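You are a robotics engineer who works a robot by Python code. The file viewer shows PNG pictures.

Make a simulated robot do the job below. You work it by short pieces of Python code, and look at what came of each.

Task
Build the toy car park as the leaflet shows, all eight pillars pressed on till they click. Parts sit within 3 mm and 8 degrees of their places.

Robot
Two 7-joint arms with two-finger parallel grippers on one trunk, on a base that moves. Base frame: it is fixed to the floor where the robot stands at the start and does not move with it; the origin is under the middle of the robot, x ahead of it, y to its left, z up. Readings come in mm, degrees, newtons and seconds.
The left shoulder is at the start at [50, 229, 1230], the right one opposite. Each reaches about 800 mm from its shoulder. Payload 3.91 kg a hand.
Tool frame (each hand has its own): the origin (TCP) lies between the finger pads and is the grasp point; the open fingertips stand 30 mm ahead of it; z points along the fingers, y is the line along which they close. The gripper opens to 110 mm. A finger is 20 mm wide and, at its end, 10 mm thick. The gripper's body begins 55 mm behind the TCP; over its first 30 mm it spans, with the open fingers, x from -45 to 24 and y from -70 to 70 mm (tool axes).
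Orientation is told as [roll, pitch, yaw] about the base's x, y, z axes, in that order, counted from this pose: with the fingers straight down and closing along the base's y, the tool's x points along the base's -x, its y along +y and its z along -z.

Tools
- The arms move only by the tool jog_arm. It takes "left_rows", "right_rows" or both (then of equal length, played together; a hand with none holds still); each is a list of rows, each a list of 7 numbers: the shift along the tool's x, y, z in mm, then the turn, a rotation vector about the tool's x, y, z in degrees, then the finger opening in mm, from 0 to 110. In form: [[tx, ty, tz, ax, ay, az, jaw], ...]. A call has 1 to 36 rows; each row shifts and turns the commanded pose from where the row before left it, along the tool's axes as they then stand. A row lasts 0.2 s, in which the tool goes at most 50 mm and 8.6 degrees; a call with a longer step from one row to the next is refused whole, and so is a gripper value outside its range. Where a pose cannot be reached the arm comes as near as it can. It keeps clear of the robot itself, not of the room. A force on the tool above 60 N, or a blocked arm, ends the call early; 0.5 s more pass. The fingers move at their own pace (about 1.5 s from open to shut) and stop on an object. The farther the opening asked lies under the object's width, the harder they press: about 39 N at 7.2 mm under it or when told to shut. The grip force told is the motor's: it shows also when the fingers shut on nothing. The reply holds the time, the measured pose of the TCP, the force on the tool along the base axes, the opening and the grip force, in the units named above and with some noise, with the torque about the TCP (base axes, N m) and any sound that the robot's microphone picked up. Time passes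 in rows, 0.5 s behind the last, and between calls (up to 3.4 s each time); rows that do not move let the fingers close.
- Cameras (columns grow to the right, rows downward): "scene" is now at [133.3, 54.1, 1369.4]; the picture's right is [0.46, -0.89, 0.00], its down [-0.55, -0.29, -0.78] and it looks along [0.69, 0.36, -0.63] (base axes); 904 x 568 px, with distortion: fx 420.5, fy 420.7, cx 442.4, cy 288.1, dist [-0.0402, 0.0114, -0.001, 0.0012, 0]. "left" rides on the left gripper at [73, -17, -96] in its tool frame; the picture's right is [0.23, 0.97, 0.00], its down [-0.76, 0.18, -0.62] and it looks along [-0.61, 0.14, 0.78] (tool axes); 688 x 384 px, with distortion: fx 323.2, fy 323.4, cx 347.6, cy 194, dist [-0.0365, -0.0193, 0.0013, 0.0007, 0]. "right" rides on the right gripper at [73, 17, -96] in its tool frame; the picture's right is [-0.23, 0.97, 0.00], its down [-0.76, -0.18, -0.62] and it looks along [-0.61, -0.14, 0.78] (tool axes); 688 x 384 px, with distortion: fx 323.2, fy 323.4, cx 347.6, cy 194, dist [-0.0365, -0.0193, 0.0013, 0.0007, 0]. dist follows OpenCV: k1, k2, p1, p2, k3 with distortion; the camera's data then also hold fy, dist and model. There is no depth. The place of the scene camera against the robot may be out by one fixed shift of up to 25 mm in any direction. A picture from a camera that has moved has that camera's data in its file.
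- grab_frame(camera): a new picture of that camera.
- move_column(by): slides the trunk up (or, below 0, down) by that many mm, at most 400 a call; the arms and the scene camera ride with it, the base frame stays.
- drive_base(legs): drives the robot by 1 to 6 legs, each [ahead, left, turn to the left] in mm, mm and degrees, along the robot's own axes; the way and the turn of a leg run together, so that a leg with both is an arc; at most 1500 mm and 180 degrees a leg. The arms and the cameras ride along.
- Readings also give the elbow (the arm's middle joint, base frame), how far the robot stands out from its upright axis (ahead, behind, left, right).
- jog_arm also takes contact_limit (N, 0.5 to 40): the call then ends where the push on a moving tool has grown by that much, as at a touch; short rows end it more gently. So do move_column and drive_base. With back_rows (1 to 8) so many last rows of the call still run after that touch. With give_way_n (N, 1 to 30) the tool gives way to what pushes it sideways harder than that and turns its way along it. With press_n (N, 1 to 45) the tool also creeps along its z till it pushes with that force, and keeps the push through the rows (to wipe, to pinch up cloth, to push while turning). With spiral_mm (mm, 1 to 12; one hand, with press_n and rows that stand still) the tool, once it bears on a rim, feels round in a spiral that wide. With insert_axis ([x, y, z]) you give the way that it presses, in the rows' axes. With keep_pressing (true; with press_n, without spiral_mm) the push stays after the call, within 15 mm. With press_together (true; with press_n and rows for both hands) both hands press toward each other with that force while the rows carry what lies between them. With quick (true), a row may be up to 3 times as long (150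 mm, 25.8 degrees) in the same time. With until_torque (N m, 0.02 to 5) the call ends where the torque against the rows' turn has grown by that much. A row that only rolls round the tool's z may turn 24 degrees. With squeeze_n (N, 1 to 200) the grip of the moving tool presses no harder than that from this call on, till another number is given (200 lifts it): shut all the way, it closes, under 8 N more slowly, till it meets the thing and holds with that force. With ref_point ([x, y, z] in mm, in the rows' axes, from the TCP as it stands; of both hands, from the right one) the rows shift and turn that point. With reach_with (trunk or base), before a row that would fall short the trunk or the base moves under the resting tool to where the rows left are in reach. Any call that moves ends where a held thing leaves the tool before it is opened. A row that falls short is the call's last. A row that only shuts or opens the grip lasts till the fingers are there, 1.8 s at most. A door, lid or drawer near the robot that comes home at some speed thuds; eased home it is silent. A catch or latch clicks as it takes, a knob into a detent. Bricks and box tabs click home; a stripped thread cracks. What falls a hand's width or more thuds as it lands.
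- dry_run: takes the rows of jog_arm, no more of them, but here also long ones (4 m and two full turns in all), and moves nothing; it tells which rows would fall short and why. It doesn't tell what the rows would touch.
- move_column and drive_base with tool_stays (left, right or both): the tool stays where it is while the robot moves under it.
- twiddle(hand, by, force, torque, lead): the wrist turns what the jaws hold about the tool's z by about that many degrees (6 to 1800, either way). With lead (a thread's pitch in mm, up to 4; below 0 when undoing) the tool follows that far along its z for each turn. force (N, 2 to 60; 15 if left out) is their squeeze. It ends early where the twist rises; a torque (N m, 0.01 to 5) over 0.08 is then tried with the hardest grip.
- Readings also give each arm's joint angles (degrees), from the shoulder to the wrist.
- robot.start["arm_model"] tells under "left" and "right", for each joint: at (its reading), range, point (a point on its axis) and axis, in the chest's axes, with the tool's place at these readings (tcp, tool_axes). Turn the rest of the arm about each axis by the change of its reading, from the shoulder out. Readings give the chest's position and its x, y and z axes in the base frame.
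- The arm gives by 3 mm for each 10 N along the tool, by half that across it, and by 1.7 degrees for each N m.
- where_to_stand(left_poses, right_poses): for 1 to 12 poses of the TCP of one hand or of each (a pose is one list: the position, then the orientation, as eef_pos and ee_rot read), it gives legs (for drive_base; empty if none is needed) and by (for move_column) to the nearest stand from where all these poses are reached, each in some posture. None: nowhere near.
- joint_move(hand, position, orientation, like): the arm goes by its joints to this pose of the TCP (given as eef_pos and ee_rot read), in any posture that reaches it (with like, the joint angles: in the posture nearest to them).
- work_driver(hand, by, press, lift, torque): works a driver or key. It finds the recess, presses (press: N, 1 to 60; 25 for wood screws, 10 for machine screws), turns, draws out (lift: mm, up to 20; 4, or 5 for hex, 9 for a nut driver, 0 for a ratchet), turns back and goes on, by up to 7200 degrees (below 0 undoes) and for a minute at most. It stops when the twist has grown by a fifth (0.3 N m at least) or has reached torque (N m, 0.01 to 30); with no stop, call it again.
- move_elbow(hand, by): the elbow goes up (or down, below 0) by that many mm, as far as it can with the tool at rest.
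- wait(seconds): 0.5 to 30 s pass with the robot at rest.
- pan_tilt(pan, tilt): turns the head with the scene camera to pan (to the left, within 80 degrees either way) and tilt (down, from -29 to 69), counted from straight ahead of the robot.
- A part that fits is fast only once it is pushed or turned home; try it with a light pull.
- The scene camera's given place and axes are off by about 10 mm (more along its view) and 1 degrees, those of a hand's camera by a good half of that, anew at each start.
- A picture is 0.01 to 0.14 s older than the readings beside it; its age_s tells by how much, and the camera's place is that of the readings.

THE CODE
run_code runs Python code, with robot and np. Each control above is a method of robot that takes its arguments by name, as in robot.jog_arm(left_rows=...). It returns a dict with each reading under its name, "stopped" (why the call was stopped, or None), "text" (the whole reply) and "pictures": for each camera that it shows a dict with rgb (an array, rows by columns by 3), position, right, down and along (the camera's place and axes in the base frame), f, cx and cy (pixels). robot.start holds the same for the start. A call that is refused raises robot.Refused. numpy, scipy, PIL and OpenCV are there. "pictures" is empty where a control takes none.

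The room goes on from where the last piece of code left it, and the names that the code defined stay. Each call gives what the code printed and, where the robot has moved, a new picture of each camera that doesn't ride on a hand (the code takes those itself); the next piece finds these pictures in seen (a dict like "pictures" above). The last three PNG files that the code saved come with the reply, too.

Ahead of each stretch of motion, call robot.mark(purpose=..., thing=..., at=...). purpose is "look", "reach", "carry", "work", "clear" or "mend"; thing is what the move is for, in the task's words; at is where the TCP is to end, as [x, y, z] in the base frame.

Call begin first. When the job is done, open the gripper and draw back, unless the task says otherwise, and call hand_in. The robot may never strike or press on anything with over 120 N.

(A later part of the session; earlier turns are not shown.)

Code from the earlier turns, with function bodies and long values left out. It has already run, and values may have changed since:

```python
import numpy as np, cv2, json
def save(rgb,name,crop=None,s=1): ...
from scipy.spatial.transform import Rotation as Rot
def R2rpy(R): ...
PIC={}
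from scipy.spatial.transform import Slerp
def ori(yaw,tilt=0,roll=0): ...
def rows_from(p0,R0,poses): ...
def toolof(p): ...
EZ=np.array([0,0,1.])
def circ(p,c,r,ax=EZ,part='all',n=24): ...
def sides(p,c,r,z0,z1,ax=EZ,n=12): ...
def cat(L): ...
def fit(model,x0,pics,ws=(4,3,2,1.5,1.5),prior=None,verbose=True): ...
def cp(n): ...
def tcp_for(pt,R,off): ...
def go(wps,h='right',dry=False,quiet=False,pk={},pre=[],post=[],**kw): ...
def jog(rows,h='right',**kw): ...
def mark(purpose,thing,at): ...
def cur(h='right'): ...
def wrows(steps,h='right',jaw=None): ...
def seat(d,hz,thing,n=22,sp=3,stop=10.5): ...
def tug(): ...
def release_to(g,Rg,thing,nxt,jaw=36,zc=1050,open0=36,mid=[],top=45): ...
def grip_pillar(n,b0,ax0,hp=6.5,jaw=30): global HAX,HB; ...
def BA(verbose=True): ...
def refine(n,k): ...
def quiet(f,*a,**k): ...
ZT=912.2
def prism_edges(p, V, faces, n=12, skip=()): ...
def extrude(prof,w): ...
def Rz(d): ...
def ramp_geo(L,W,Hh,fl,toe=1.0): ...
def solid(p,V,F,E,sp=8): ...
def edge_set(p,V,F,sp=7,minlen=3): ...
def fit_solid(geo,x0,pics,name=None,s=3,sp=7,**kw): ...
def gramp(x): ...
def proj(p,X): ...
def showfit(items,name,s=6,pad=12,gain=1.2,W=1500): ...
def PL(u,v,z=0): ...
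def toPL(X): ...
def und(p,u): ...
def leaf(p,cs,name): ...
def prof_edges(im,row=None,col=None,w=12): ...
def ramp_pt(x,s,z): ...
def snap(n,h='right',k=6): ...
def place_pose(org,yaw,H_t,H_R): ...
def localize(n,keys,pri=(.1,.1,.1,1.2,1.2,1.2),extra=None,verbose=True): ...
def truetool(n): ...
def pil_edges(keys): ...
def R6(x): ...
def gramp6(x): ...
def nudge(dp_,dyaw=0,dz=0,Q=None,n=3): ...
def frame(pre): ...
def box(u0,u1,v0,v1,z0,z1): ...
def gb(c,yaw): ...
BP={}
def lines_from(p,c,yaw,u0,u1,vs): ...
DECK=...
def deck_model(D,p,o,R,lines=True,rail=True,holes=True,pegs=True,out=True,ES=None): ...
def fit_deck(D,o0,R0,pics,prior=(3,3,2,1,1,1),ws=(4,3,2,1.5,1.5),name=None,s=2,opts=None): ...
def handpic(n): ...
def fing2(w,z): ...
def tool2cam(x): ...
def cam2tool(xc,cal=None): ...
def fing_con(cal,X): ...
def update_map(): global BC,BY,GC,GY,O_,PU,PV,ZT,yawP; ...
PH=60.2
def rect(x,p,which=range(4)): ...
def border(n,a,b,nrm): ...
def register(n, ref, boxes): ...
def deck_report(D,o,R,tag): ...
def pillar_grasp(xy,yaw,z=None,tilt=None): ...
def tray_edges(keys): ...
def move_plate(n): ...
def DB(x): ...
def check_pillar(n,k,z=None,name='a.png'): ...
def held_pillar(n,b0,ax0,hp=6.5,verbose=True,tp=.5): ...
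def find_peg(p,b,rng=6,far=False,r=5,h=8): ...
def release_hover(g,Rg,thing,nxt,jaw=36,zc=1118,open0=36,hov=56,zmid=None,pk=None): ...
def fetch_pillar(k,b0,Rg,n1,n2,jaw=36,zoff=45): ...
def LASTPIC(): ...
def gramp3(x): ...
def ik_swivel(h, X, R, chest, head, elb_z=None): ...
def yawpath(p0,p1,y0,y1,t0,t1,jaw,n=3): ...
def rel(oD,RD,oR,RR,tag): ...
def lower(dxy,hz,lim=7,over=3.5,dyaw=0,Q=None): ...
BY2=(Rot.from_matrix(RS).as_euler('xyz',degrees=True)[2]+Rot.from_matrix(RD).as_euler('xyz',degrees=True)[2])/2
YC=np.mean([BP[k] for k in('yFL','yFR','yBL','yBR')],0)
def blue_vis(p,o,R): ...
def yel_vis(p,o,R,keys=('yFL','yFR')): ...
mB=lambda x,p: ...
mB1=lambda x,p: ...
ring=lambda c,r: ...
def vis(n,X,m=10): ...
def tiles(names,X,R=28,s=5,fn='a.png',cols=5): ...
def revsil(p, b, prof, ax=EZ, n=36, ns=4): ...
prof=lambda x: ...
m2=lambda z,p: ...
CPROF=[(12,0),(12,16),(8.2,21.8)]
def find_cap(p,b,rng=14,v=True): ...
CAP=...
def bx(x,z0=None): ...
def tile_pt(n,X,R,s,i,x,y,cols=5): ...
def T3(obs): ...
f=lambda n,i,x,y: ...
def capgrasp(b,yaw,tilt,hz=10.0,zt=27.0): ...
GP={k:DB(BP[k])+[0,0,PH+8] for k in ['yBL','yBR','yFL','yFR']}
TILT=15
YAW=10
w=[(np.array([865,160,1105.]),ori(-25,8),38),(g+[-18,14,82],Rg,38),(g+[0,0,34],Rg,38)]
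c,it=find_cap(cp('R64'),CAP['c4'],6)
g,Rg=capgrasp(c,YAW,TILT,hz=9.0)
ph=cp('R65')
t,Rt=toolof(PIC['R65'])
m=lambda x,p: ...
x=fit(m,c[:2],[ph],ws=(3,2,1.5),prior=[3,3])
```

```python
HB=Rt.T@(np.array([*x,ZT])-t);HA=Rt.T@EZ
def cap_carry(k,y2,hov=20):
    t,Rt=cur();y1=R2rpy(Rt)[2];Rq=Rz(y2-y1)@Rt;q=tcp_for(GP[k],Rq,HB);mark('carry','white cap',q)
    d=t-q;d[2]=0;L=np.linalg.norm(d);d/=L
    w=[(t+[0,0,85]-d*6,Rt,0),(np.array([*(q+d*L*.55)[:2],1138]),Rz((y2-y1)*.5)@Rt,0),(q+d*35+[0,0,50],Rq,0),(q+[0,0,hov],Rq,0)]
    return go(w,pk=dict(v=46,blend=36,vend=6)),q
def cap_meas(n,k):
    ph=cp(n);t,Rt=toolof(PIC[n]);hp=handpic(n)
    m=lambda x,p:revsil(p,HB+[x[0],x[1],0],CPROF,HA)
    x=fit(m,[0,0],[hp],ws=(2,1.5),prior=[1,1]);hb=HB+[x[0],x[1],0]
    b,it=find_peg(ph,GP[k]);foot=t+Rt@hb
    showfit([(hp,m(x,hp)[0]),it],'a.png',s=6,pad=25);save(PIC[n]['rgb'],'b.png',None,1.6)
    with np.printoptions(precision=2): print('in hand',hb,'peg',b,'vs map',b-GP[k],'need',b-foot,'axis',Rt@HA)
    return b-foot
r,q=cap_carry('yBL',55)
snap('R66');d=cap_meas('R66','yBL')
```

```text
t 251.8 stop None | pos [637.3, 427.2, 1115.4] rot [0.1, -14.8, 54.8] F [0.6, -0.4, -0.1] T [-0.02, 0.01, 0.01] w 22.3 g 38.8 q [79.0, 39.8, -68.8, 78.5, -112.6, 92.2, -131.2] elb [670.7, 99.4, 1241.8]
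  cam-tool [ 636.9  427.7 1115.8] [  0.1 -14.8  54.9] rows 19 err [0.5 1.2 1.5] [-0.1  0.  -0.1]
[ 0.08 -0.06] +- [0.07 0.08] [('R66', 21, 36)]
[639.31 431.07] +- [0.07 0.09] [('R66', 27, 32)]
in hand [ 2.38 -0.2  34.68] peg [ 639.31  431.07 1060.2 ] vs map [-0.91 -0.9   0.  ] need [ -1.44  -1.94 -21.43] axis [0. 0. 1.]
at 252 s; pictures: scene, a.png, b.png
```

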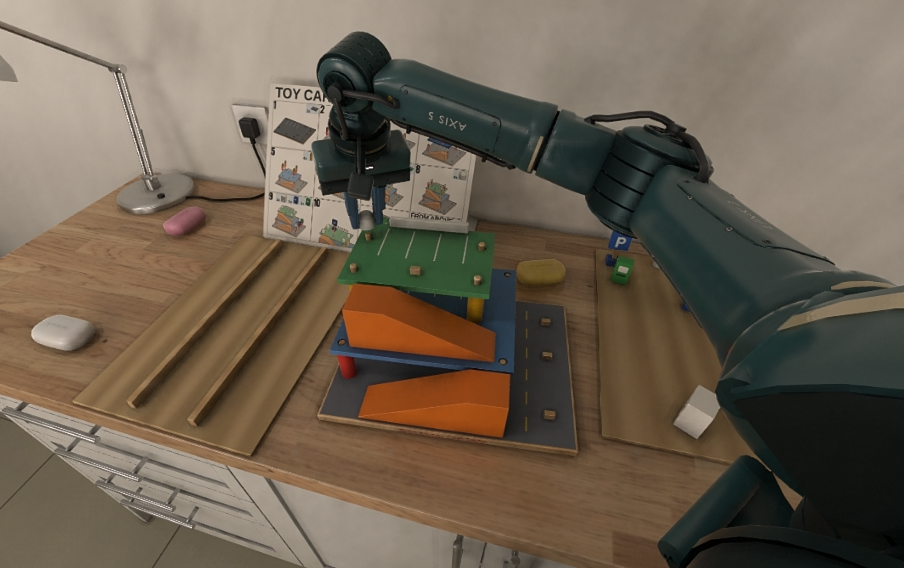

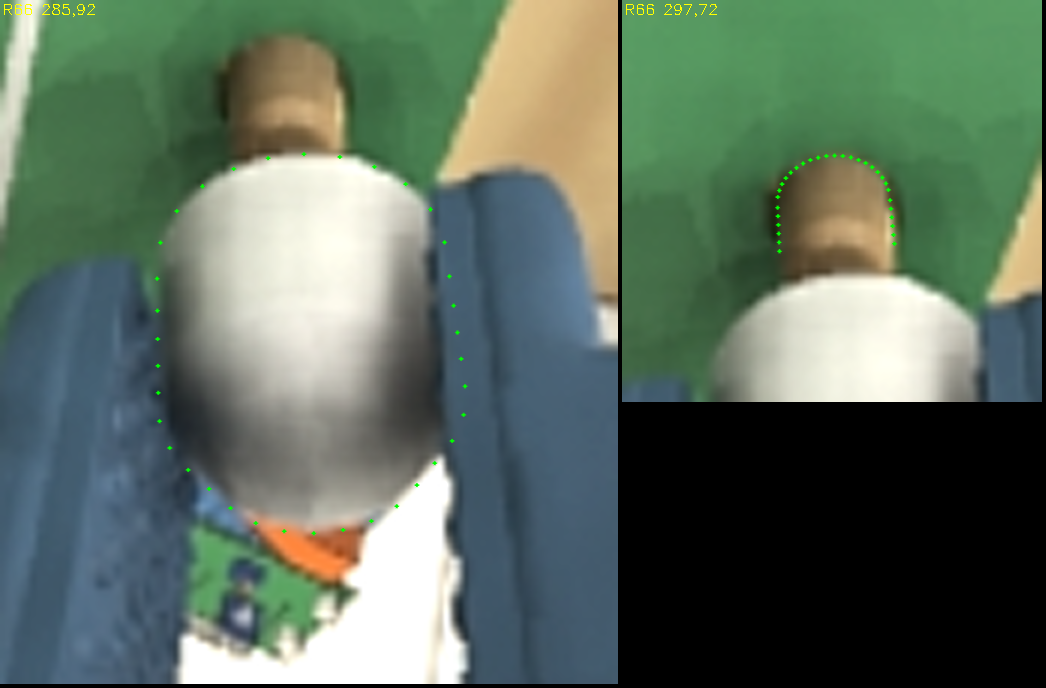

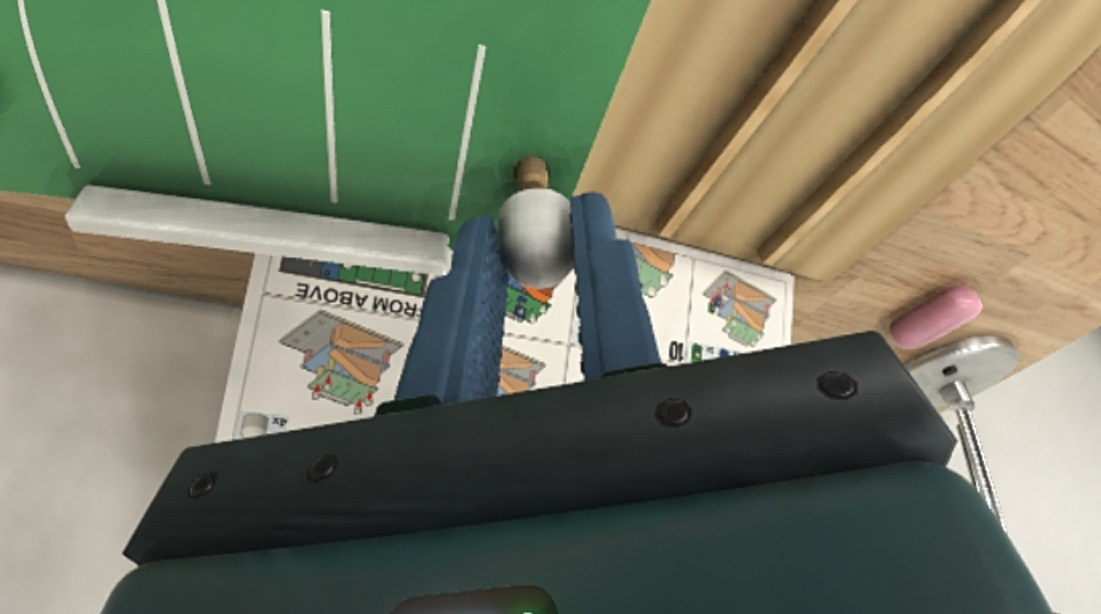

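```python
ph=cp('R66');GC2=DB(np.array(YC)+[0,0,PH+8])
oG,RG=fit_deck(DECK['green'],GC2,Rz(BY2),[ph],opts=dict(lines=True,holes=False,out=False),prior=(3,3,2,.2,.2,1),name='a.png',s=2)
print('hole',oG+RG@DECK['green']['holes'][3],oG)
def pegm(x,p):
    b=np.array([x[0],x[1],oG[2]]);return cat([sides(p,b,5,2.5,6,n=5),circ(p,b+EZ*8,4,EZ,'near',20),circ(p,b,6,EZ,'near',20)])
x=fit(pegm,GP['yBL'][:2],[ph],ws=(2,1.5,1),prior=[2,2])
showfit([(ph,pegm(x,ph)[0])],'b.png',s=16,pad=8);save(ph['rgb'],'c.png',(312,88,356,132),16)
```

```text
[-0.51 -0.01 -0.02 -0.11 -0.07 -0.2 ] +- [0.09 0.06 0.14 0.08 0.1  0.06] [('R66', 144, 169)]
hole [ 640.3  432.1 1060.1] [ 643.7  340.9 1060.2]
[640.99 432.66] +- [0.1  0.11] [('R66', 18, 30)]
at 252 s; pictures: a.png, b.png, c.png
```

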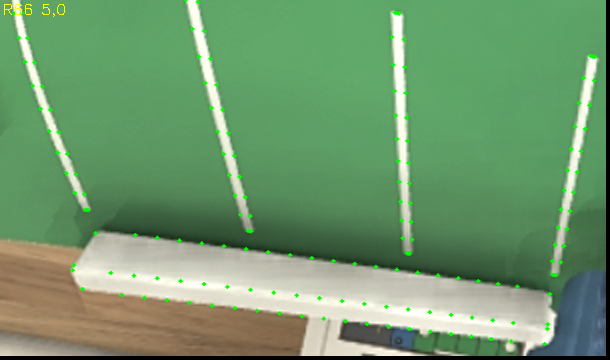

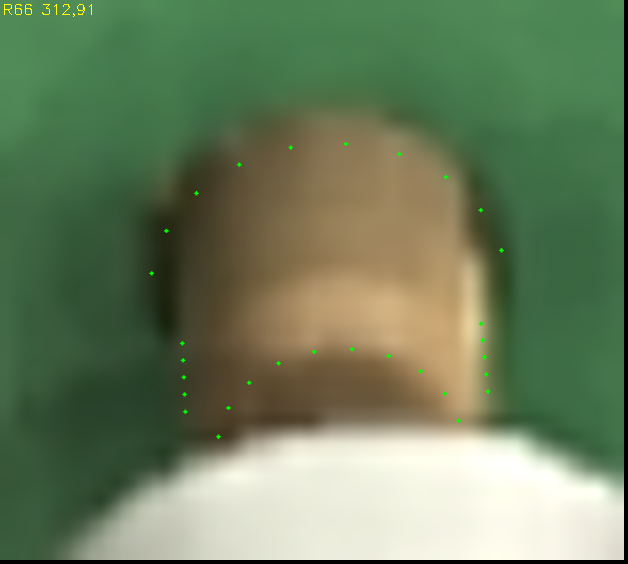

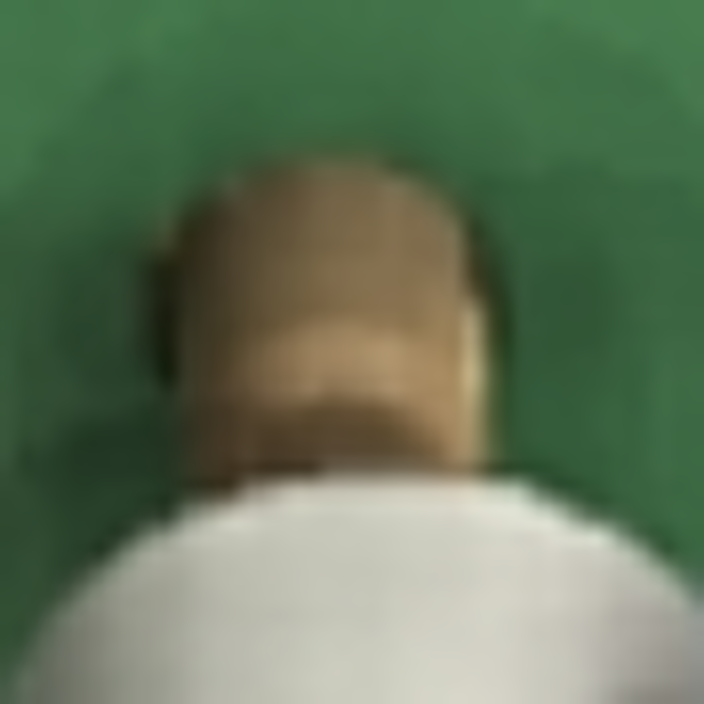

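```python
t,Rt=cur();mark('work','white cap',t+[-.65,-1.2,-21.4])
r,rem=lower([-.65,-1.2],21.4,lim=6,over=3.5);print(rem)
snap('R67');save(PIC['R67']['rgb'],'a.png',(240,50,440,250),4)
```

```text
t 254.5 stop stopped in row 9 (right hand): the force on the tool changed by as much as was asked; the commanded pose now lies on the row's line, as far along as the tool got | pos [635.3, 425.8, 1094.6] rot [0.1, -14.8, 54.8] F [0.1, 0.1, 0.9] T [-0.02, 0.01, -0.01] w 22.3 g 38.0 q [77.0, 40.2, -69.6, 79.1, -113.5, 90.0, -130.6] elb [670.0, 96.2, 1232.0]
  cam-tool [ 635.5  426.1 1094.9] [  0.1 -14.8  55. ]
   ["stopped in row 9 (right hand): the force on the tool changed by as much as was asked; the commanded pose now lies on the row's line, as far along as the tool got"]
went down 20.851349333932603 of 21.4
0.5486506660673953
at 254 s; pictures: scene, a.png
```

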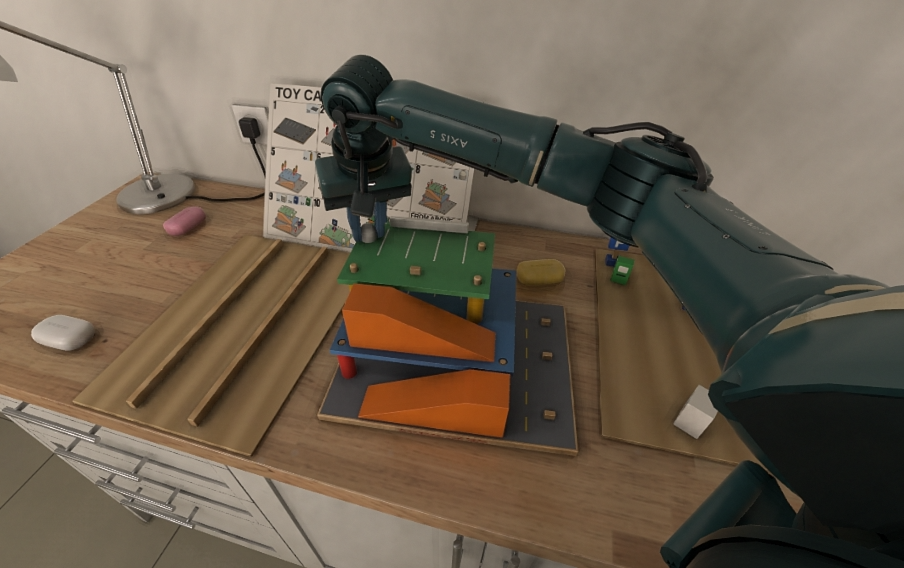

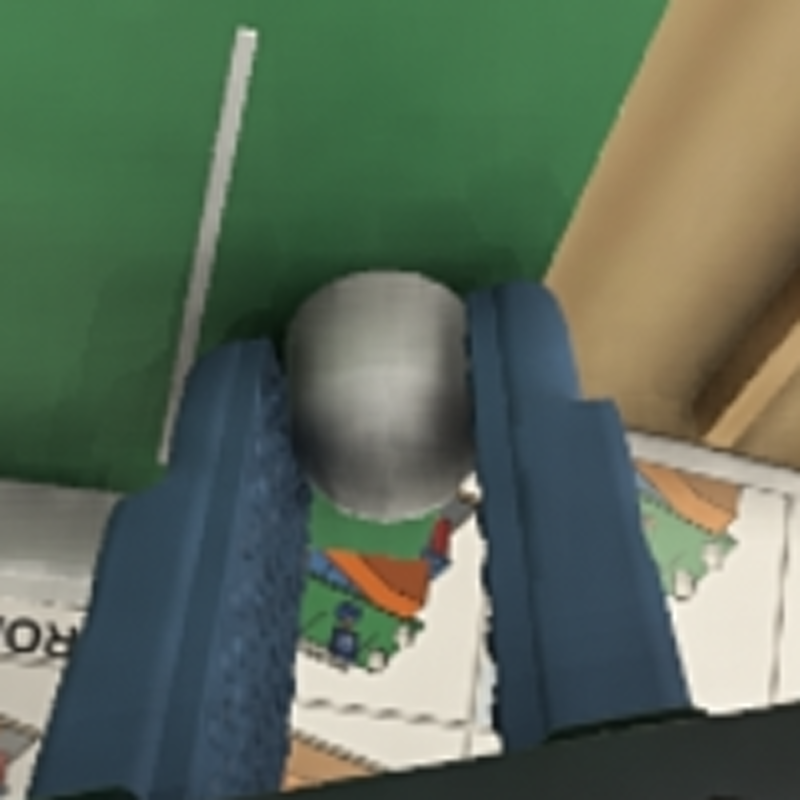

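```python
def cap_check(n,k):
    ph=cp(n);t,Rt=toolof(PIC[n]);hp=handpic(n)
    m=lambda x,p:revsil(p,HB+[x[0],x[1],0],CPROF,HA)
    x=fit(m,[0,0],[hp],ws=(2,1.5),prior=[1,1]);hb=HB+[x[0],x[1],0]
    oG,RG=fit_deck(DECK['green'],GC2,Rz(BY2),[ph],opts=dict(lines=True,holes=False,out=False),prior=(3,3,2,.1,.1,1))
    h=oG+RG@DECK['green']['holes'][{'yFR':0,'yFL':1,'yBR':2,'yBL':3}[k]]
    with np.printoptions(precision=2): print('in hand',hb,'foot - hole',t+Rt@hb-h)
cap_check('R67','yBL')
```

```text
[ 0.06 -0.05] +- [0.07 0.08] [('R67', 22, 36)]
[-1.08 -0.17  0.41 -0.05 -0.06 -0.1 ] +- [0.09 0.05 0.12 0.06 0.07 0.05] [('R67', 125, 169)]
in hand [ 2.35 -0.19 34.68] foot - hole [-0.19 -0.3   0.2 ]
at 254 s; pictures: none, as the robot has not moved
```

```python
def rel_to(g,Rg,thing,nxt,open0=35,jaw=38,zc=1128,hov=34,top=95,back=18,zmid=None):
    t,Rt=cur();mark('clear',thing,[t[0],t[1],zc]);jog([[0,0,0,0,0,0,open0]])
    mark('reach',nxt,g);d=t-g;d[2]=0;L=np.linalg.norm(d);d/=L
    sl=Slerp([0,1],Rot.from_matrix(np.array([Rt,Rg])))
    w=[(np.array([t[0],t[1],zc+6]),Rt,open0),(np.array([t[0],t[1],zmid or zc])-d*L*.45,sl(.55).as_matrix(),jaw),(g+[0,0,top]+d*back,Rg,jaw),(g+[0,0,hov],Rg,jaw)]
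    return go(w,pk=dict(v=46,blend=26,vend=7))
TILT=20;YAW=22
g,Rg=capgrasp(CAP['c3'],YAW,TILT,hz=9.5)
r=rel_to(g,Rg,'white cap','white cap')
snap('R68')
c,it=find_cap(cp('R68'),CAP['c3'],6);print(c-CAP['c3'])
save(PIC['R68']['rgb'],'a.png',None,1.6)
```

```text
t 255.0 stop None | pos [637.0, 426.2, 1093.7] rot [0.1, -14.7, 55.1] F [-0.5, 0.0, -0.8] T [-0.01, -0.02, 0.01] w 35.2 g 0.1 q [76.8, 40.2, -69.6, 79.2, -113.5, 89.8, -130.6] elb [670.0, 96.2, 1232.0]
  cam-tool [ 636.7  426.1 1093.6] [  0.1 -14.7  55.1]
t 259.3 stop None | pos [1028.4, 61.1, 983.6] rot [0.3, -20.0, 21.6] F [0.0, 0.4, -0.8] T [-0.01, 0.01, 0.02] w 38.5 g 0.0 q [53.3, 77.3, -67.1, 43.0, -89.7, 55.8, -167.1] elb [712.0, -103.9, 1235.7]
  cam-tool [1029.    61.4  984.2] [  0.3 -20.   21.7] rows 19 err [-1.8 -0.4 -0.1] [ 0.2  0.1 -0.2]
[1039.62   65.59] +- [0.08 0.06] [('R68', 35, 36)]
[0.2 0.3 0. ]
at 259 s; pictures: scene, a.png
```

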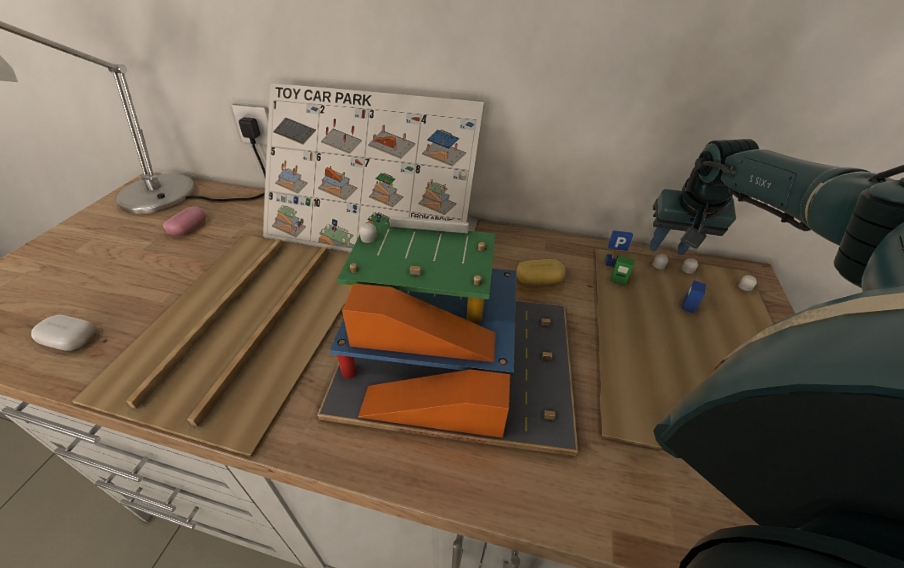

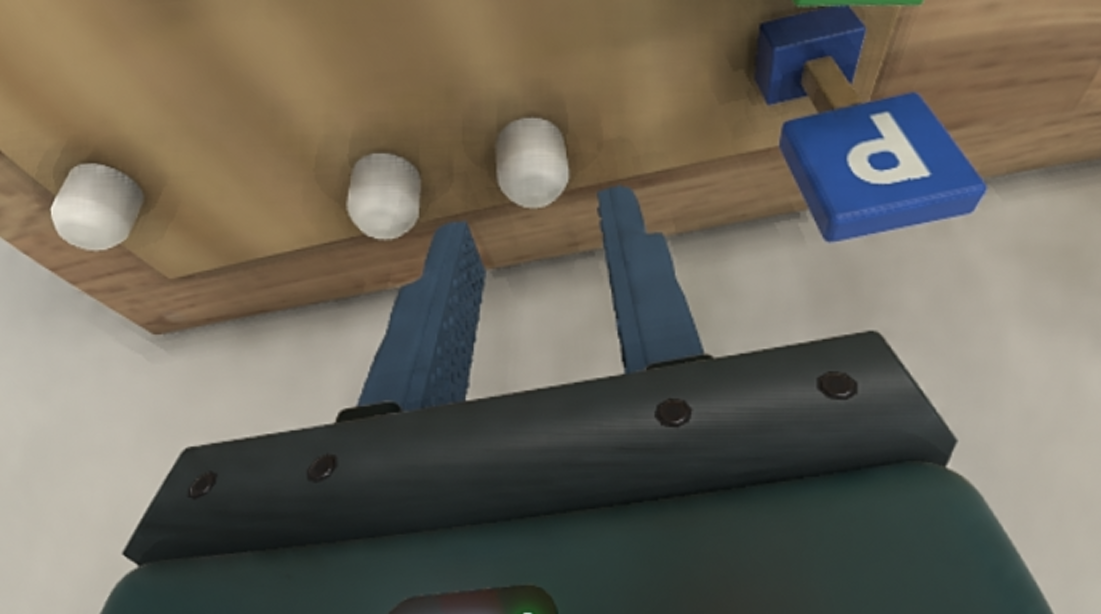

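```python
g,Rg=capgrasp(c,YAW,TILT,hz=9.5)
for X in ([995,124.5,987.7],[1002,127,987.7]): 
    s=Rg.T@(np.array(X)-g);print(s);assert s[2]>-45
def cap_grip(g,Rg,c,n):
    global HB,HA
    r=go([(g,Rg,38)],pk=dict(v=16,acc=7,vend=4),post=[0])
    snap(n);ph=cp(n);t,Rt=toolof(PIC[n])
    m=lambda x,p:revsil(p,np.array([x[0],x[1],ZT]),CPROF)
    x=fit(m,c[:2],[ph],ws=(3,2,1.5),prior=[3,3]);showfit([(ph,m(x,ph)[0])],'c.png',s=5,pad=30)
    HB=Rt.T@(np.array([*x,ZT])-t);HA=Rt.T@EZ;print('HB',HB,'moved',x-c[:2])
    return r['stopped'] is None and 21<r['right_gripper_width' if 'right_gripper_width' in r else [k for k in r if k.startswith('right') and ('open' in k or 'width' in k)][0]]<24 and np.linalg.norm(x-c[:2])<3
def cap_meas(n,k):
    ph=cp(n);t,Rt=toolof(PIC[n]);hp=handpic(n)
    m=lambda x,p:revsil(p,HB+[x[0],x[1],0],CPROF,HA)
    x=fit(m,[0,0],[hp],ws=(2,1.5),prior=[1,1]);hb=HB+[x[0],x[1],0]
    oG,RG=fit_deck(DECK['green'],GC2,Rz(BY2),[ph],opts=dict(lines=True,holes=False,out=False),prior=(3,3,2,.1,.1,1))
    h=oG+RG@DECK['green']['holes'][{'yFR':0,'yFL':1,'yBR':2,'yBL':3}[k]]
    b,it=find_peg(ph,h);foot=t+Rt@hb;v=b-ph['position'];v[2]=0;b=b+v/np.linalg.norm(v)*.9
    showfit([(hp,m(x,hp)[0]),it],'a.png',s=6,pad=25);save(PIC[n]['rgb'],'b.png',None,1.6)
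    with np.printoptions(precision=2): print('in hand',hb,'peg',b,'vs hole',b-h,'vs map',b-GP[k],'need',b-foot,'axis',Rt@HA)
    return b-foot
ok=cap_grip(g,Rg,c,'R69');print(ok)
if ok:
    r,q=cap_carry('yBR',40);snap('R70');d=cap_meas('R70','yBR')
```

```text
[ -3.3  71.3 -38.6]
[-10.3  71.  -36. ]
t 261.3 stop None | pos [1031.0, 61.2, 950.7] rot [-0.1, -20.3, 22.4] F [0.1, -0.8, 1.0] T [-0.02, 0.01, -0.01] w 22.5 g 39.4 q [50.4, 73.0, -67.0, 36.6, -87.5, 52.3, -171.0] elb [713.9, -85.9, 1218.9]
  cam-tool [1031.7   61.4  950.8] [ -0.1 -20.3  22.4] rows 6 err [ 0.7 -0.8  0.4] [-0.  -0.3  0.3]
[1040.56   64.67] +- [0.09 0.07] [('R69', 28, 36)]
HB [ 3.4 -0.2 36.4] moved [ 0.9 -0.9]
True
t 265.0 stop None | pos [707.4, 278.7, 1116.3] rot [0.0, -19.7, 39.6] F [-0.3, 0.5, 0.1] T [0.0, -0.01, -0.03] w 22.5 g 39.0 q [70.7, 69.1, -64.5, 106.9, -112.3, 90.6, -116.0] elb [713.3, -53.1, 1248.8]
  cam-tool [ 707.8  279.6 1116.8] [ -0.1 -19.7  39.7] rows 17 err [0.8 2.2 1.3] [-0.3  0.5 -0.3]
[ 0.1  -0.48] +- [0.07 0.08] [('R70', 26, 36)]
[-1.5   0.43  0.65 -0.01  0.   -0.13] +- [0.11 0.08 0.14 0.06 0.07 0.06] [('R70', 153, 173)]
[711.75 282.04] +- [0.09 0.08] [('R70', 28, 32)]
in hand [ 3.49 -0.71 36.4 ] peg [ 712.54  282.47 1060.86] vs hole [-0.27  0.01  0.  ] vs map [-1.91 -0.69  0.66] need [ -2.66  -2.26 -20.52] axis [0.01 0.01 1.  ]
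at 265 s; pictures: scene, c.png, a.png, b.png
```

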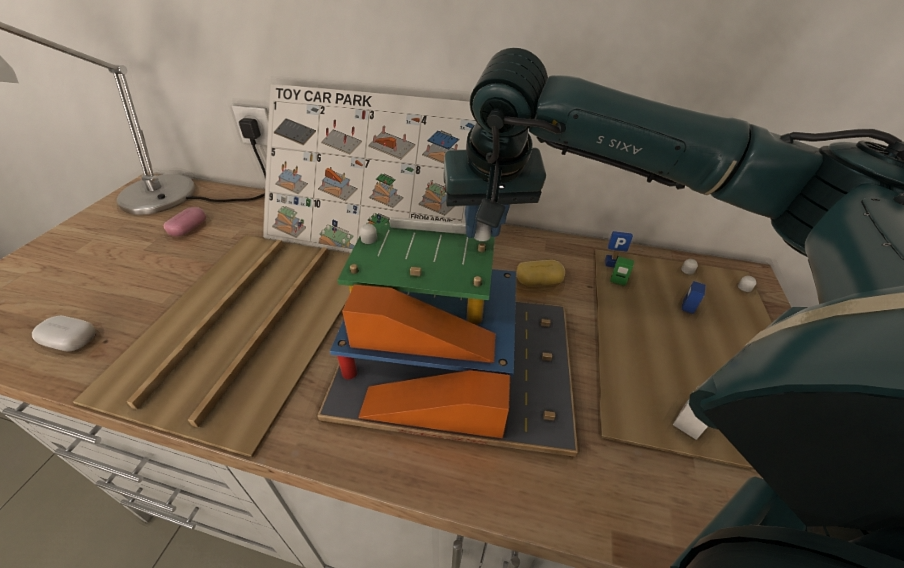

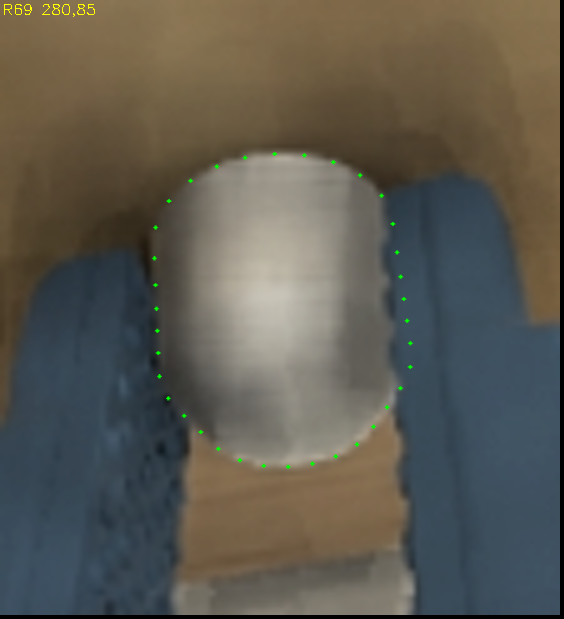

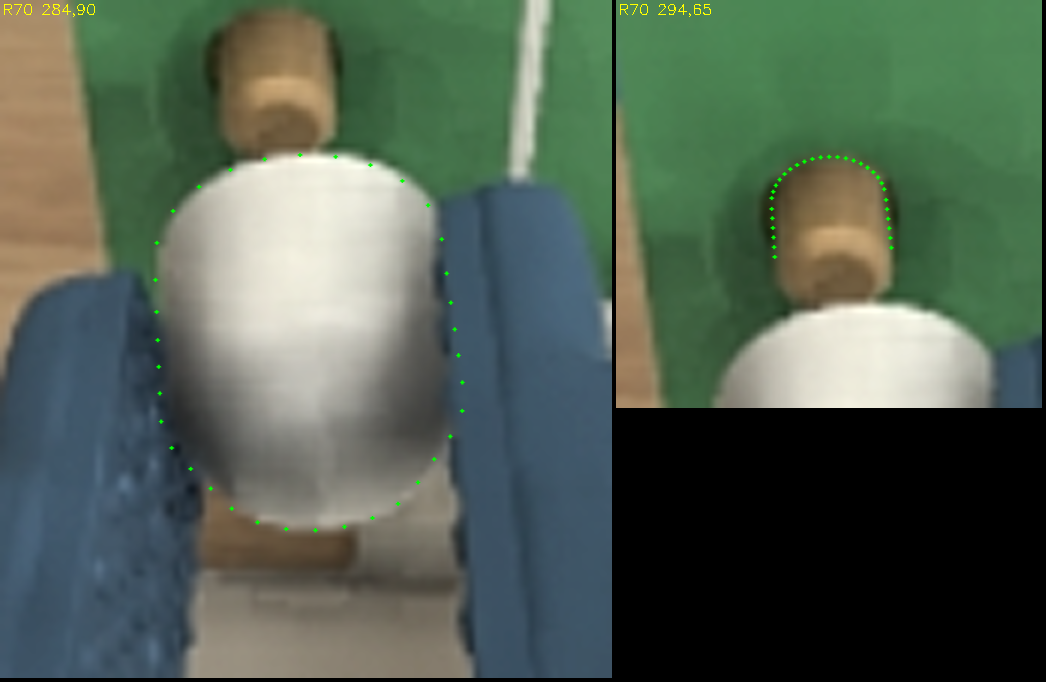

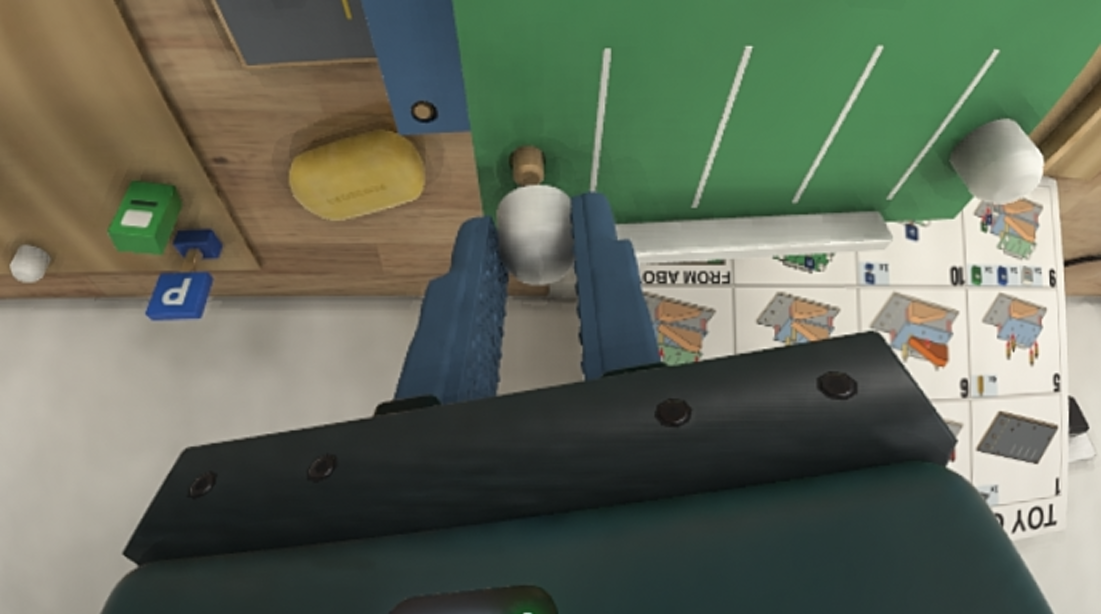

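```python
def cap_check(n,k):
    ph=cp(n);t,Rt=toolof(PIC[n]);hp=handpic(n)
    m=lambda x,p:revsil(p,HB+[x[0],x[1],0],CPROF,HA)
    x=fit(m,[0,0],[hp],ws=(2,1.5),prior=[1,1]);hb=HB+[x[0],x[1],0]
    oG,RG=fit_deck(DECK['green'],GC2,Rz(BY2),[ph],opts=dict(lines=True,holes=False,out=False),prior=(3,3,2,.1,.1,1))
    h=oG+RG@DECK['green']['holes'][{'yFR':0,'yFL':1,'yBR':2,'yBL':3}[k]]
    with np.printoptions(precision=2): print('in hand',hb,'foot - hole',t+Rt@hb-h)
    return t+Rt@hb-h,x
def cap_set(d,k,n):
    t,Rt=cur();mark('work','white cap',t+d)
    r,rem=lower(d[:2],-d[2],lim=6,over=3.5)
    snap(n);e,x=cap_check(n,k);save(PIC[n]['rgb'],'c.png',(240,50,440,250),3)
    return rem<1.5 and abs(e[2])<1.3 and np.linalg.norm(e[:2])<1.8 and np.abs(x).max()<1.2
ok=cap_set(d,'yBR','R71');print(ok)
if ok:
    TILT=20;YAW=8
    g,Rg=capgrasp(CAP['c2'],YAW,TILT,hz=9.5)
    r=rel_to(g,Rg,'white cap','white cap')
    snap('R72');c,it=find_cap(cp('R72'),CAP['c2'],6);print(c-CAP['c2'])
    save(PIC['R72']['rgb'],'a.png',None,1.4)
```

```text
t 267.7 stop stopped in row 9 (right hand): the force on the tool changed by as much as was asked; the commanded pose now lies on the row's line, as far along as the tool got | pos [707.2, 277.1, 1095.0] rot [-0.1, -20.2, 39.5] F [-0.1, 0.3, 1.6] T [0.01, -0.03, -0.02] w 22.5 g 39.4 q [68.2, 69.7, -65.6, 107.8, -114.3, 87.6, -114.7] elb [715.9, -55.4, 1246.1]
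  cam-tool [ 706.7  277.5 1095.1] [ -0.1 -20.2  39.6]
   ["stopped in row 9 (right hand): the force on the tool changed by as much as was asked; the commanded pose now lies on the row's line, as far along as the tool got"]
went down 21.67076918477437 of 20.516479810044302
[ 0.01 -0.08] +- [0.07 0.09] [('R71', 26, 36)]
[-0.49  0.02  0.59 -0.08 -0.02 -0.25] +- [0.12 0.09 0.13 0.06 0.06 0.06] [('R71', 142, 173)]
in hand [ 3.41 -0.32 36.4 ] foot - hole [ 0.39  0.75 -1.1 ]
True
t 268.2 stop None | pos [707.1, 277.1, 1094.9] rot [-0.1, -20.1, 39.5] F [0.2, -0.2, 0.3] T [0.01, -0.02, 0.0] w 34.4 g 0.1 q [68.2, 69.7, -65.6, 107.9, -114.3, 87.6, -114.6] elb [715.9, -55.4, 1246.1]
  cam-tool [ 706.6  277.5 1095. ] [ -0.2 -20.1  39.6]
t 272.0 stop None | pos [1049.7, 15.1, 982.5] rot [0.0, -19.8, 8.3] F [0.3, -0.4, -0.2] T [0.0, -0.02, -0.01] w 37.8 g 0.2 q [52.2, 75.9, -65.6, 34.2, -91.0, 57.1, -160.6] elb [713.2, -96.2, 1230.9]
  cam-tool [1049.7   15.5  982.8] [  0.1 -19.8   8.3] rows 17 err [ 0.5  1.6 -1.6] [0.  0.2 0.3]
[1058.85   15.93] +- [0.08 0.05] [('R72', 36, 36)]
[0.4 0.7 0. ]
at 272 s; pictures: scene, c.png, a.png
```

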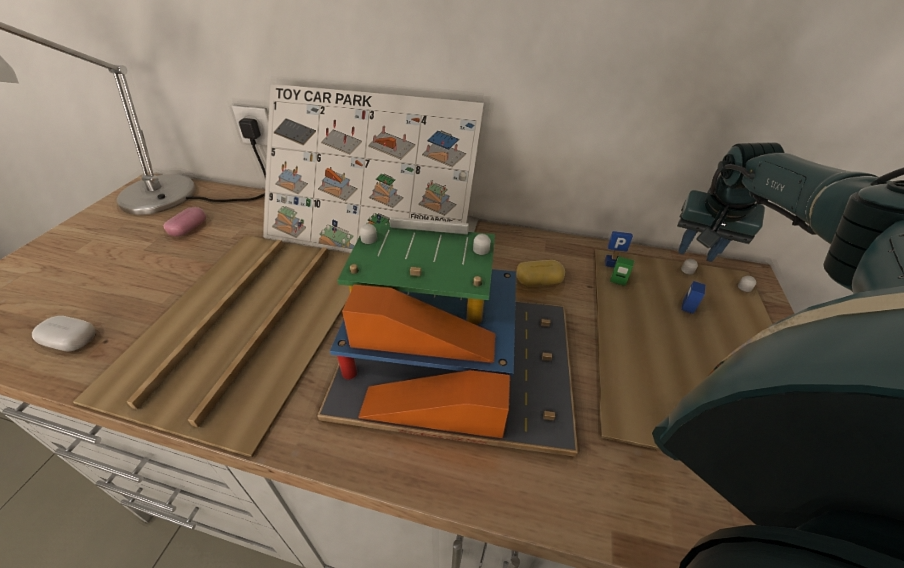

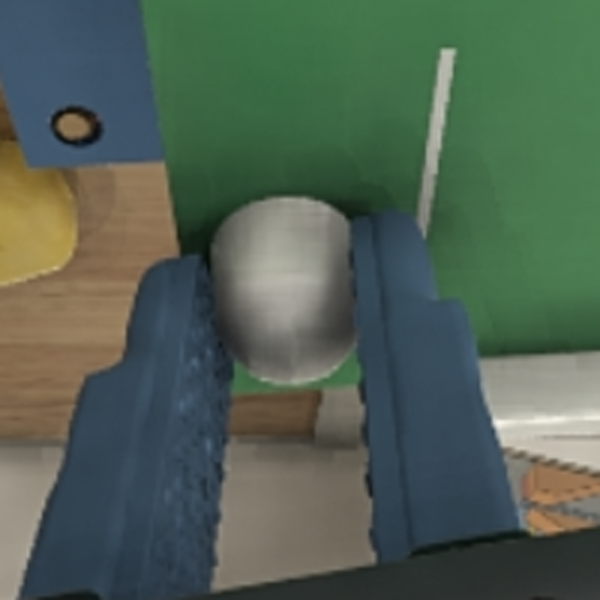

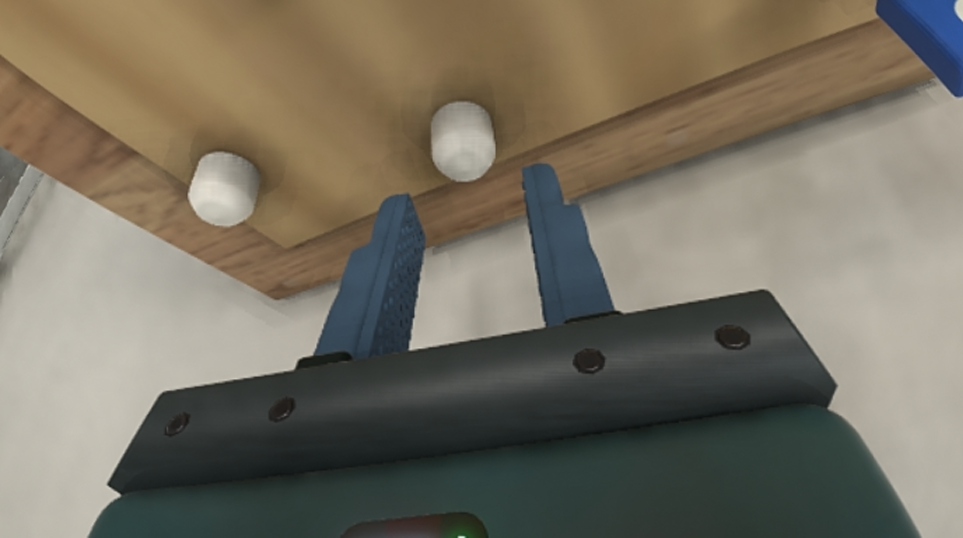

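```python
def cap_carry(k,y2,hov=20):
    t,Rt=cur();y1=R2rpy(Rt)[2];Rq=Rz(y2-y1)@Rt;q=tcp_for(GP[k]+[-.8,-.4,0],Rq,HB);mark('carry','white cap',q)
    d=t-q;d[2]=0;L=np.linalg.norm(d);d/=L
    w=[(t+[0,0,85]-d*6,Rt,0),(np.array([*(q+d*L*.55)[:2],1146]),Rz((y2-y1)*.5)@Rt,0),(q+d*35+[0,0,50],Rq,0),(q+[0,0,hov],Rq,0)]
    return go(w,pk=dict(v=46,blend=36,vend=6)),q
g,Rg=capgrasp(c,YAW,TILT,hz=9.3)
ok=cap_grip(g,Rg,c,'R73');print(ok)
if ok:
    r,q=cap_carry('yFL',50);snap('R74');d=cap_meas('R74','yFL')
```

```text
t 273.9 stop None | pos [1049.2, 14.1, 951.1] rot [0.0, -19.8, 7.6] F [0.2, 0.2, 0.1] T [-0.03, -0.01, -0.02] w 22.2 g 38.5 q [49.8, 71.4, -65.2, 27.4, -88.8, 54.0, -163.7] elb [714.5, -82.2, 1216.7]
  cam-tool [1049.5   14.5  951.2] [  0.  -19.8   7.7] rows 6 err [-0.2 -0.2  1.1] [ 0.   0.2 -0.3]
[1058.64   15.42] +- [0.09 0.07] [('R73', 28, 36)]
HB [ 3.5 -0.3 36.7] moved [-0.2 -0.5]
True
t 278.4 stop None | pos [565.9, 392.3, 1113.6] rot [-0.3, -19.9, 50.3] F [-0.4, 0.6, 0.5] T [0.02, 0.02, 0.03] w 22.2 g 38.6 q [76.0, 41.6, -69.2, 99.3, -118.0, 96.9, -109.5] elb [671.1, 89.5, 1229.5]
  cam-tool [ 566.2  392.  1113.9] [ -0.3 -19.9  50.4] rows 21 err [-0.7  0.4 -2.1] [-0.2 -0.3  0.3]
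[0.13 0.  ] +- [0.07 0.08] [('R74', 23, 36)]
[ 0.06  0.25  1.26  0.06 -0.14  0.06] +- [0.24 0.1  0.17 0.07 0.07 0.1 ] [('R74', 136, 169)]
[573.3  398.32] +- [0.09 0.09] [('R74', 26, 32)]
in hand [ 3.61 -0.31 36.72] peg [ 573.99  398.89 1061.46] vs hole [ 0.39 -0.57  0.  ] vs map [0.12 0.11 1.26] need [  1.56   0.26 -16.66] axis [-0.01  0.    1.  ]
at 278 s; pictures: scene, c.png, a.png, b.png
```

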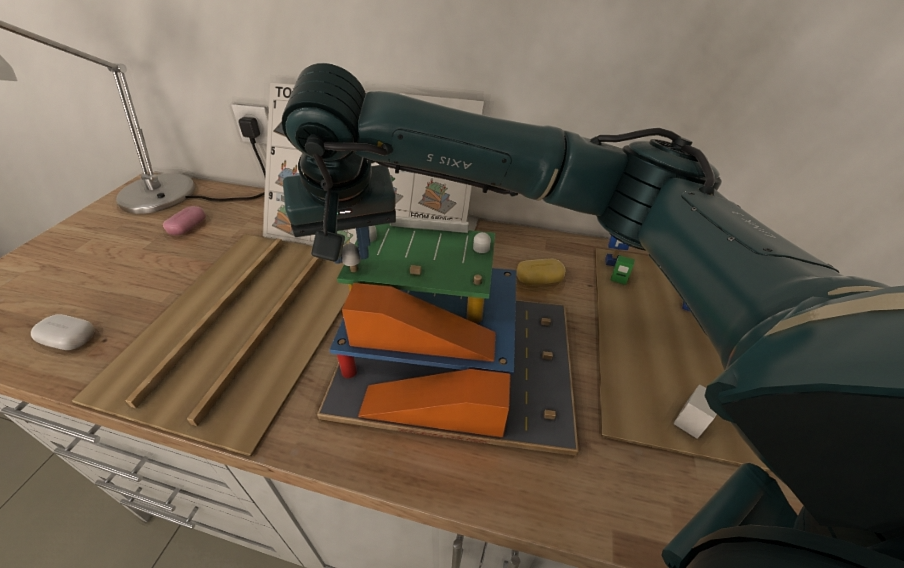

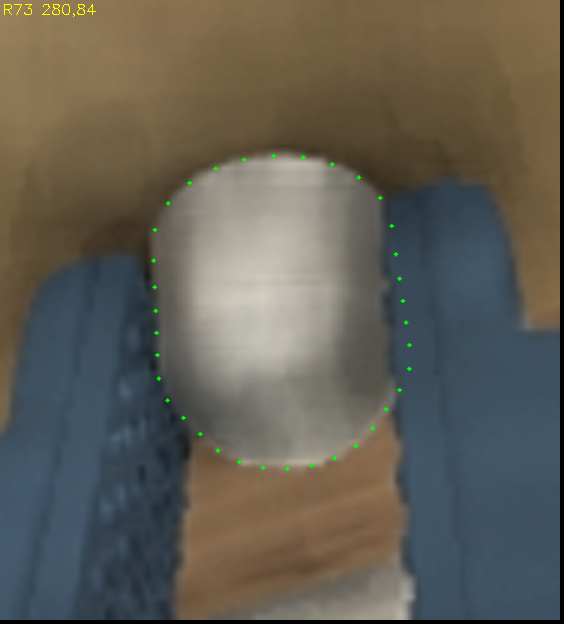

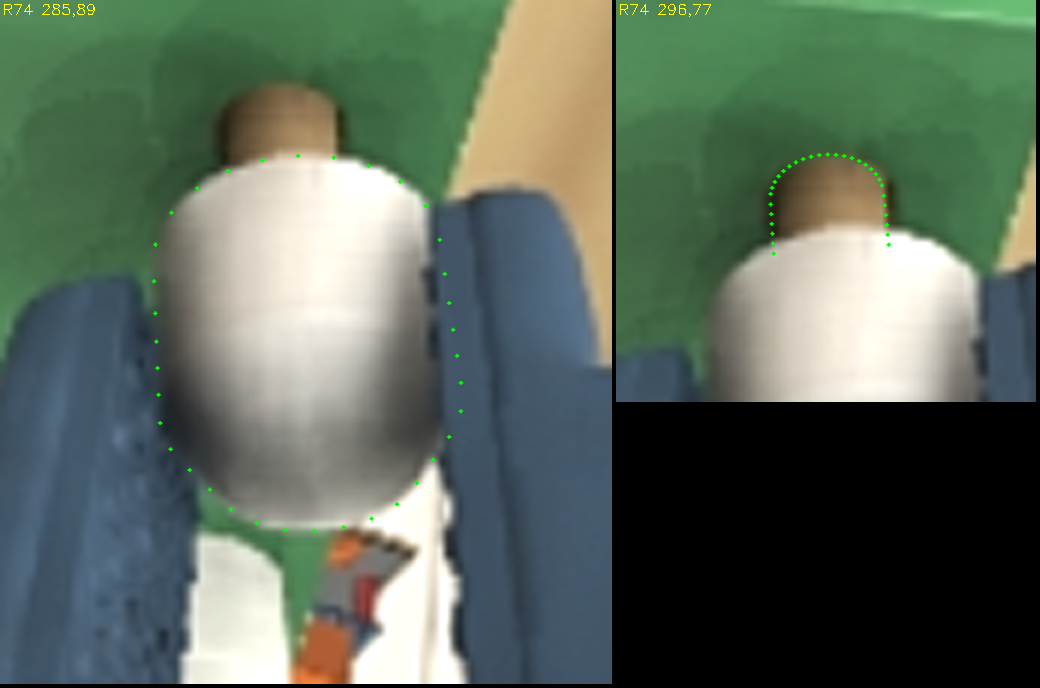

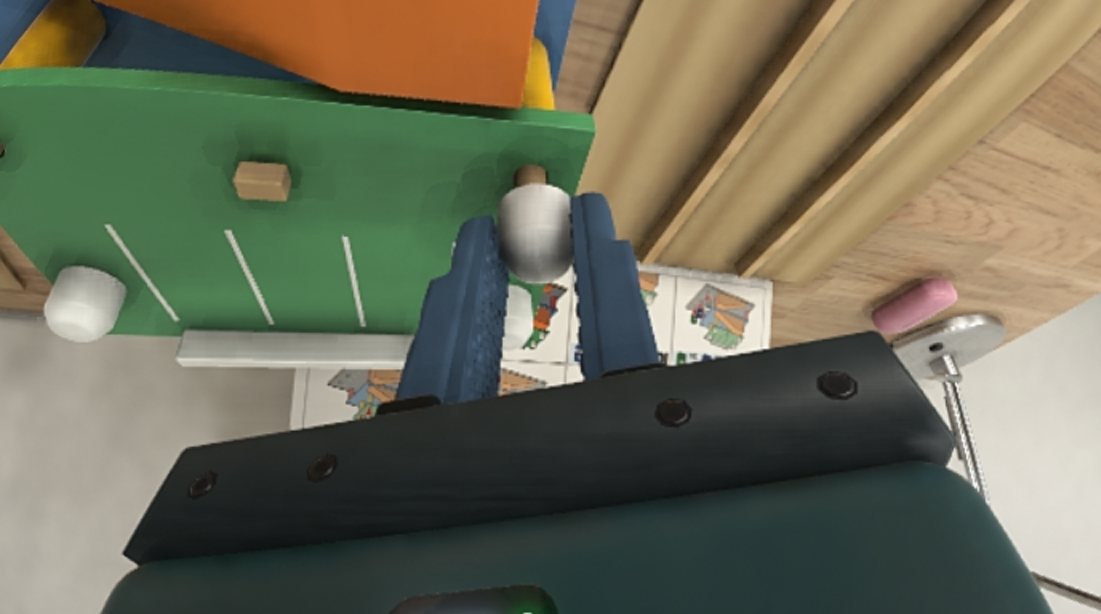

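```python
ok=cap_set(d+[.1,.1,-.8],'yFL','R75');print(ok)
if ok:
    TILT=22;YAW=0
    g,Rg=capgrasp(CAP['c1'],YAW,TILT,hz=9.5)
    r=rel_to(g,Rg,'white cap','white cap',zc=1132,top=80,back=25)
    snap('R76');c,it=find_cap(cp('R76'),CAP['c1'],6);print(c-CAP['c1'])
    save(PIC['R76']['rgb'],'a.png',None,1.4)
```

```text
t 280.2 stop stopped in row 6 (right hand): the force on the tool changed by as much as was asked; the commanded pose now lies on the row's line, as far along as the tool got | pos [566.7, 391.6, 1103.2] rot [-0.2, -20.4, 50.3] F [1.0, 0.2, 1.0] T [-0.01, -0.03, 0.0] w 22.2 g 39.2 q [74.9, 42.0, -69.8, 99.6, -119.2, 95.4, -109.3] elb [675.9, 84.4, 1226.4]
  cam-tool [ 566.8  391.8 1102.8] [ -0.2 -20.4  50.3]
   ["stopped in row 6 (right hand): the force on the tool changed by as much as was asked; the commanded pose now lies on the row's line, as far along as the tool got"]
went down 11.056133875731575 of 17.455227862099537
[0.09 0.03] +- [0.07 0.08] [('R75', 24, 36)]
[-0.77  0.16  0.16  0.08 -0.19  0.09] +- [0.25 0.1  0.16 0.07 0.07 0.1 ] [('R75', 136, 169)]
in hand [ 3.57 -0.28 36.72] foot - hole [ 0.32 -0.1   6.79]
False
at 280 s; pictures: scene, c.png
```

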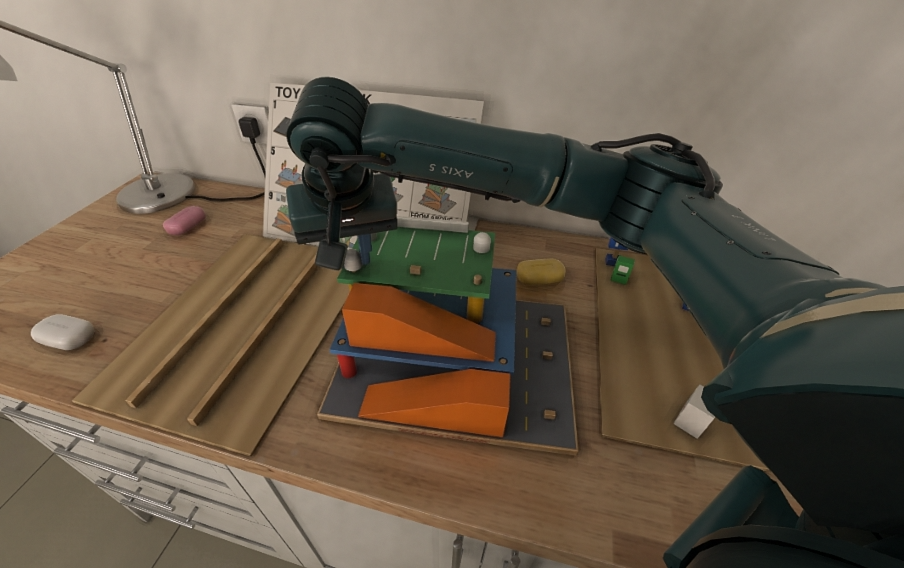

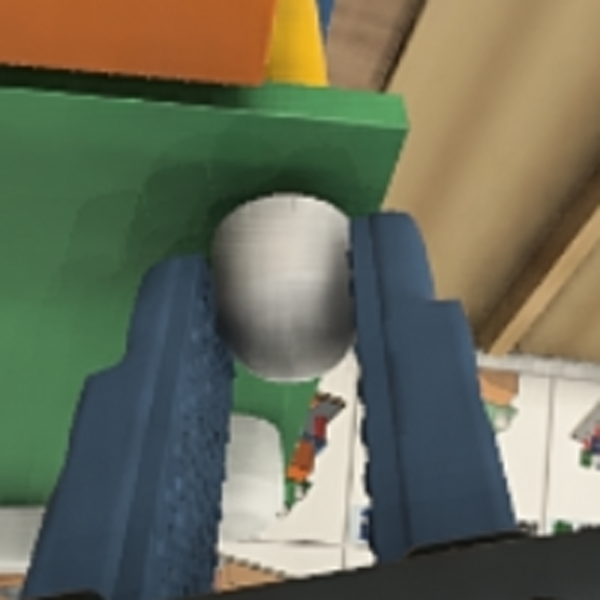

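```python
t,Rt=cur();mark('work','white cap',t+[.5,.2,-7])
r=jog(wrows([[.5,.2,0],[0,0,0],[0,0,0]]),press_n=8,insert_axis=[float(x) for x in Rt.T@(-EZ)])
snap('R75b');e,x=cap_check('R75b','yFL');save(PIC['R75b']['rgb'],'c.png',(240,50,440,250),3)
```

```text
t 281.1 stop None | pos [567.9, 391.6, 1097.3] rot [0.1, -20.1, 50.3] F [1.9, 2.3, -0.5] T [0.11, -0.03, 0.02] w 22.2 g 38.9 q [74.4, 42.1, -69.9, 99.4, -119.3, 94.7, -109.3] elb [674.2, 83.5, 1220.0]
  cam-tool [ 568.4  391.9 1097.6] [  0.1 -20.1  50.3]
[ 0.1  -0.02] +- [0.07 0.08] [('R75b', 24, 36)]
[ 0.31 -0.38  0.39  0.18 -0.23  0.14] +- [0.25 0.1  0.15 0.07 0.07 0.11] [('R75b', 135, 169)]
in hand [ 3.59 -0.33 36.72] foot - hole [ 0.48 -0.08  1.2 ]
at 281 s; pictures: scene, c.png
```

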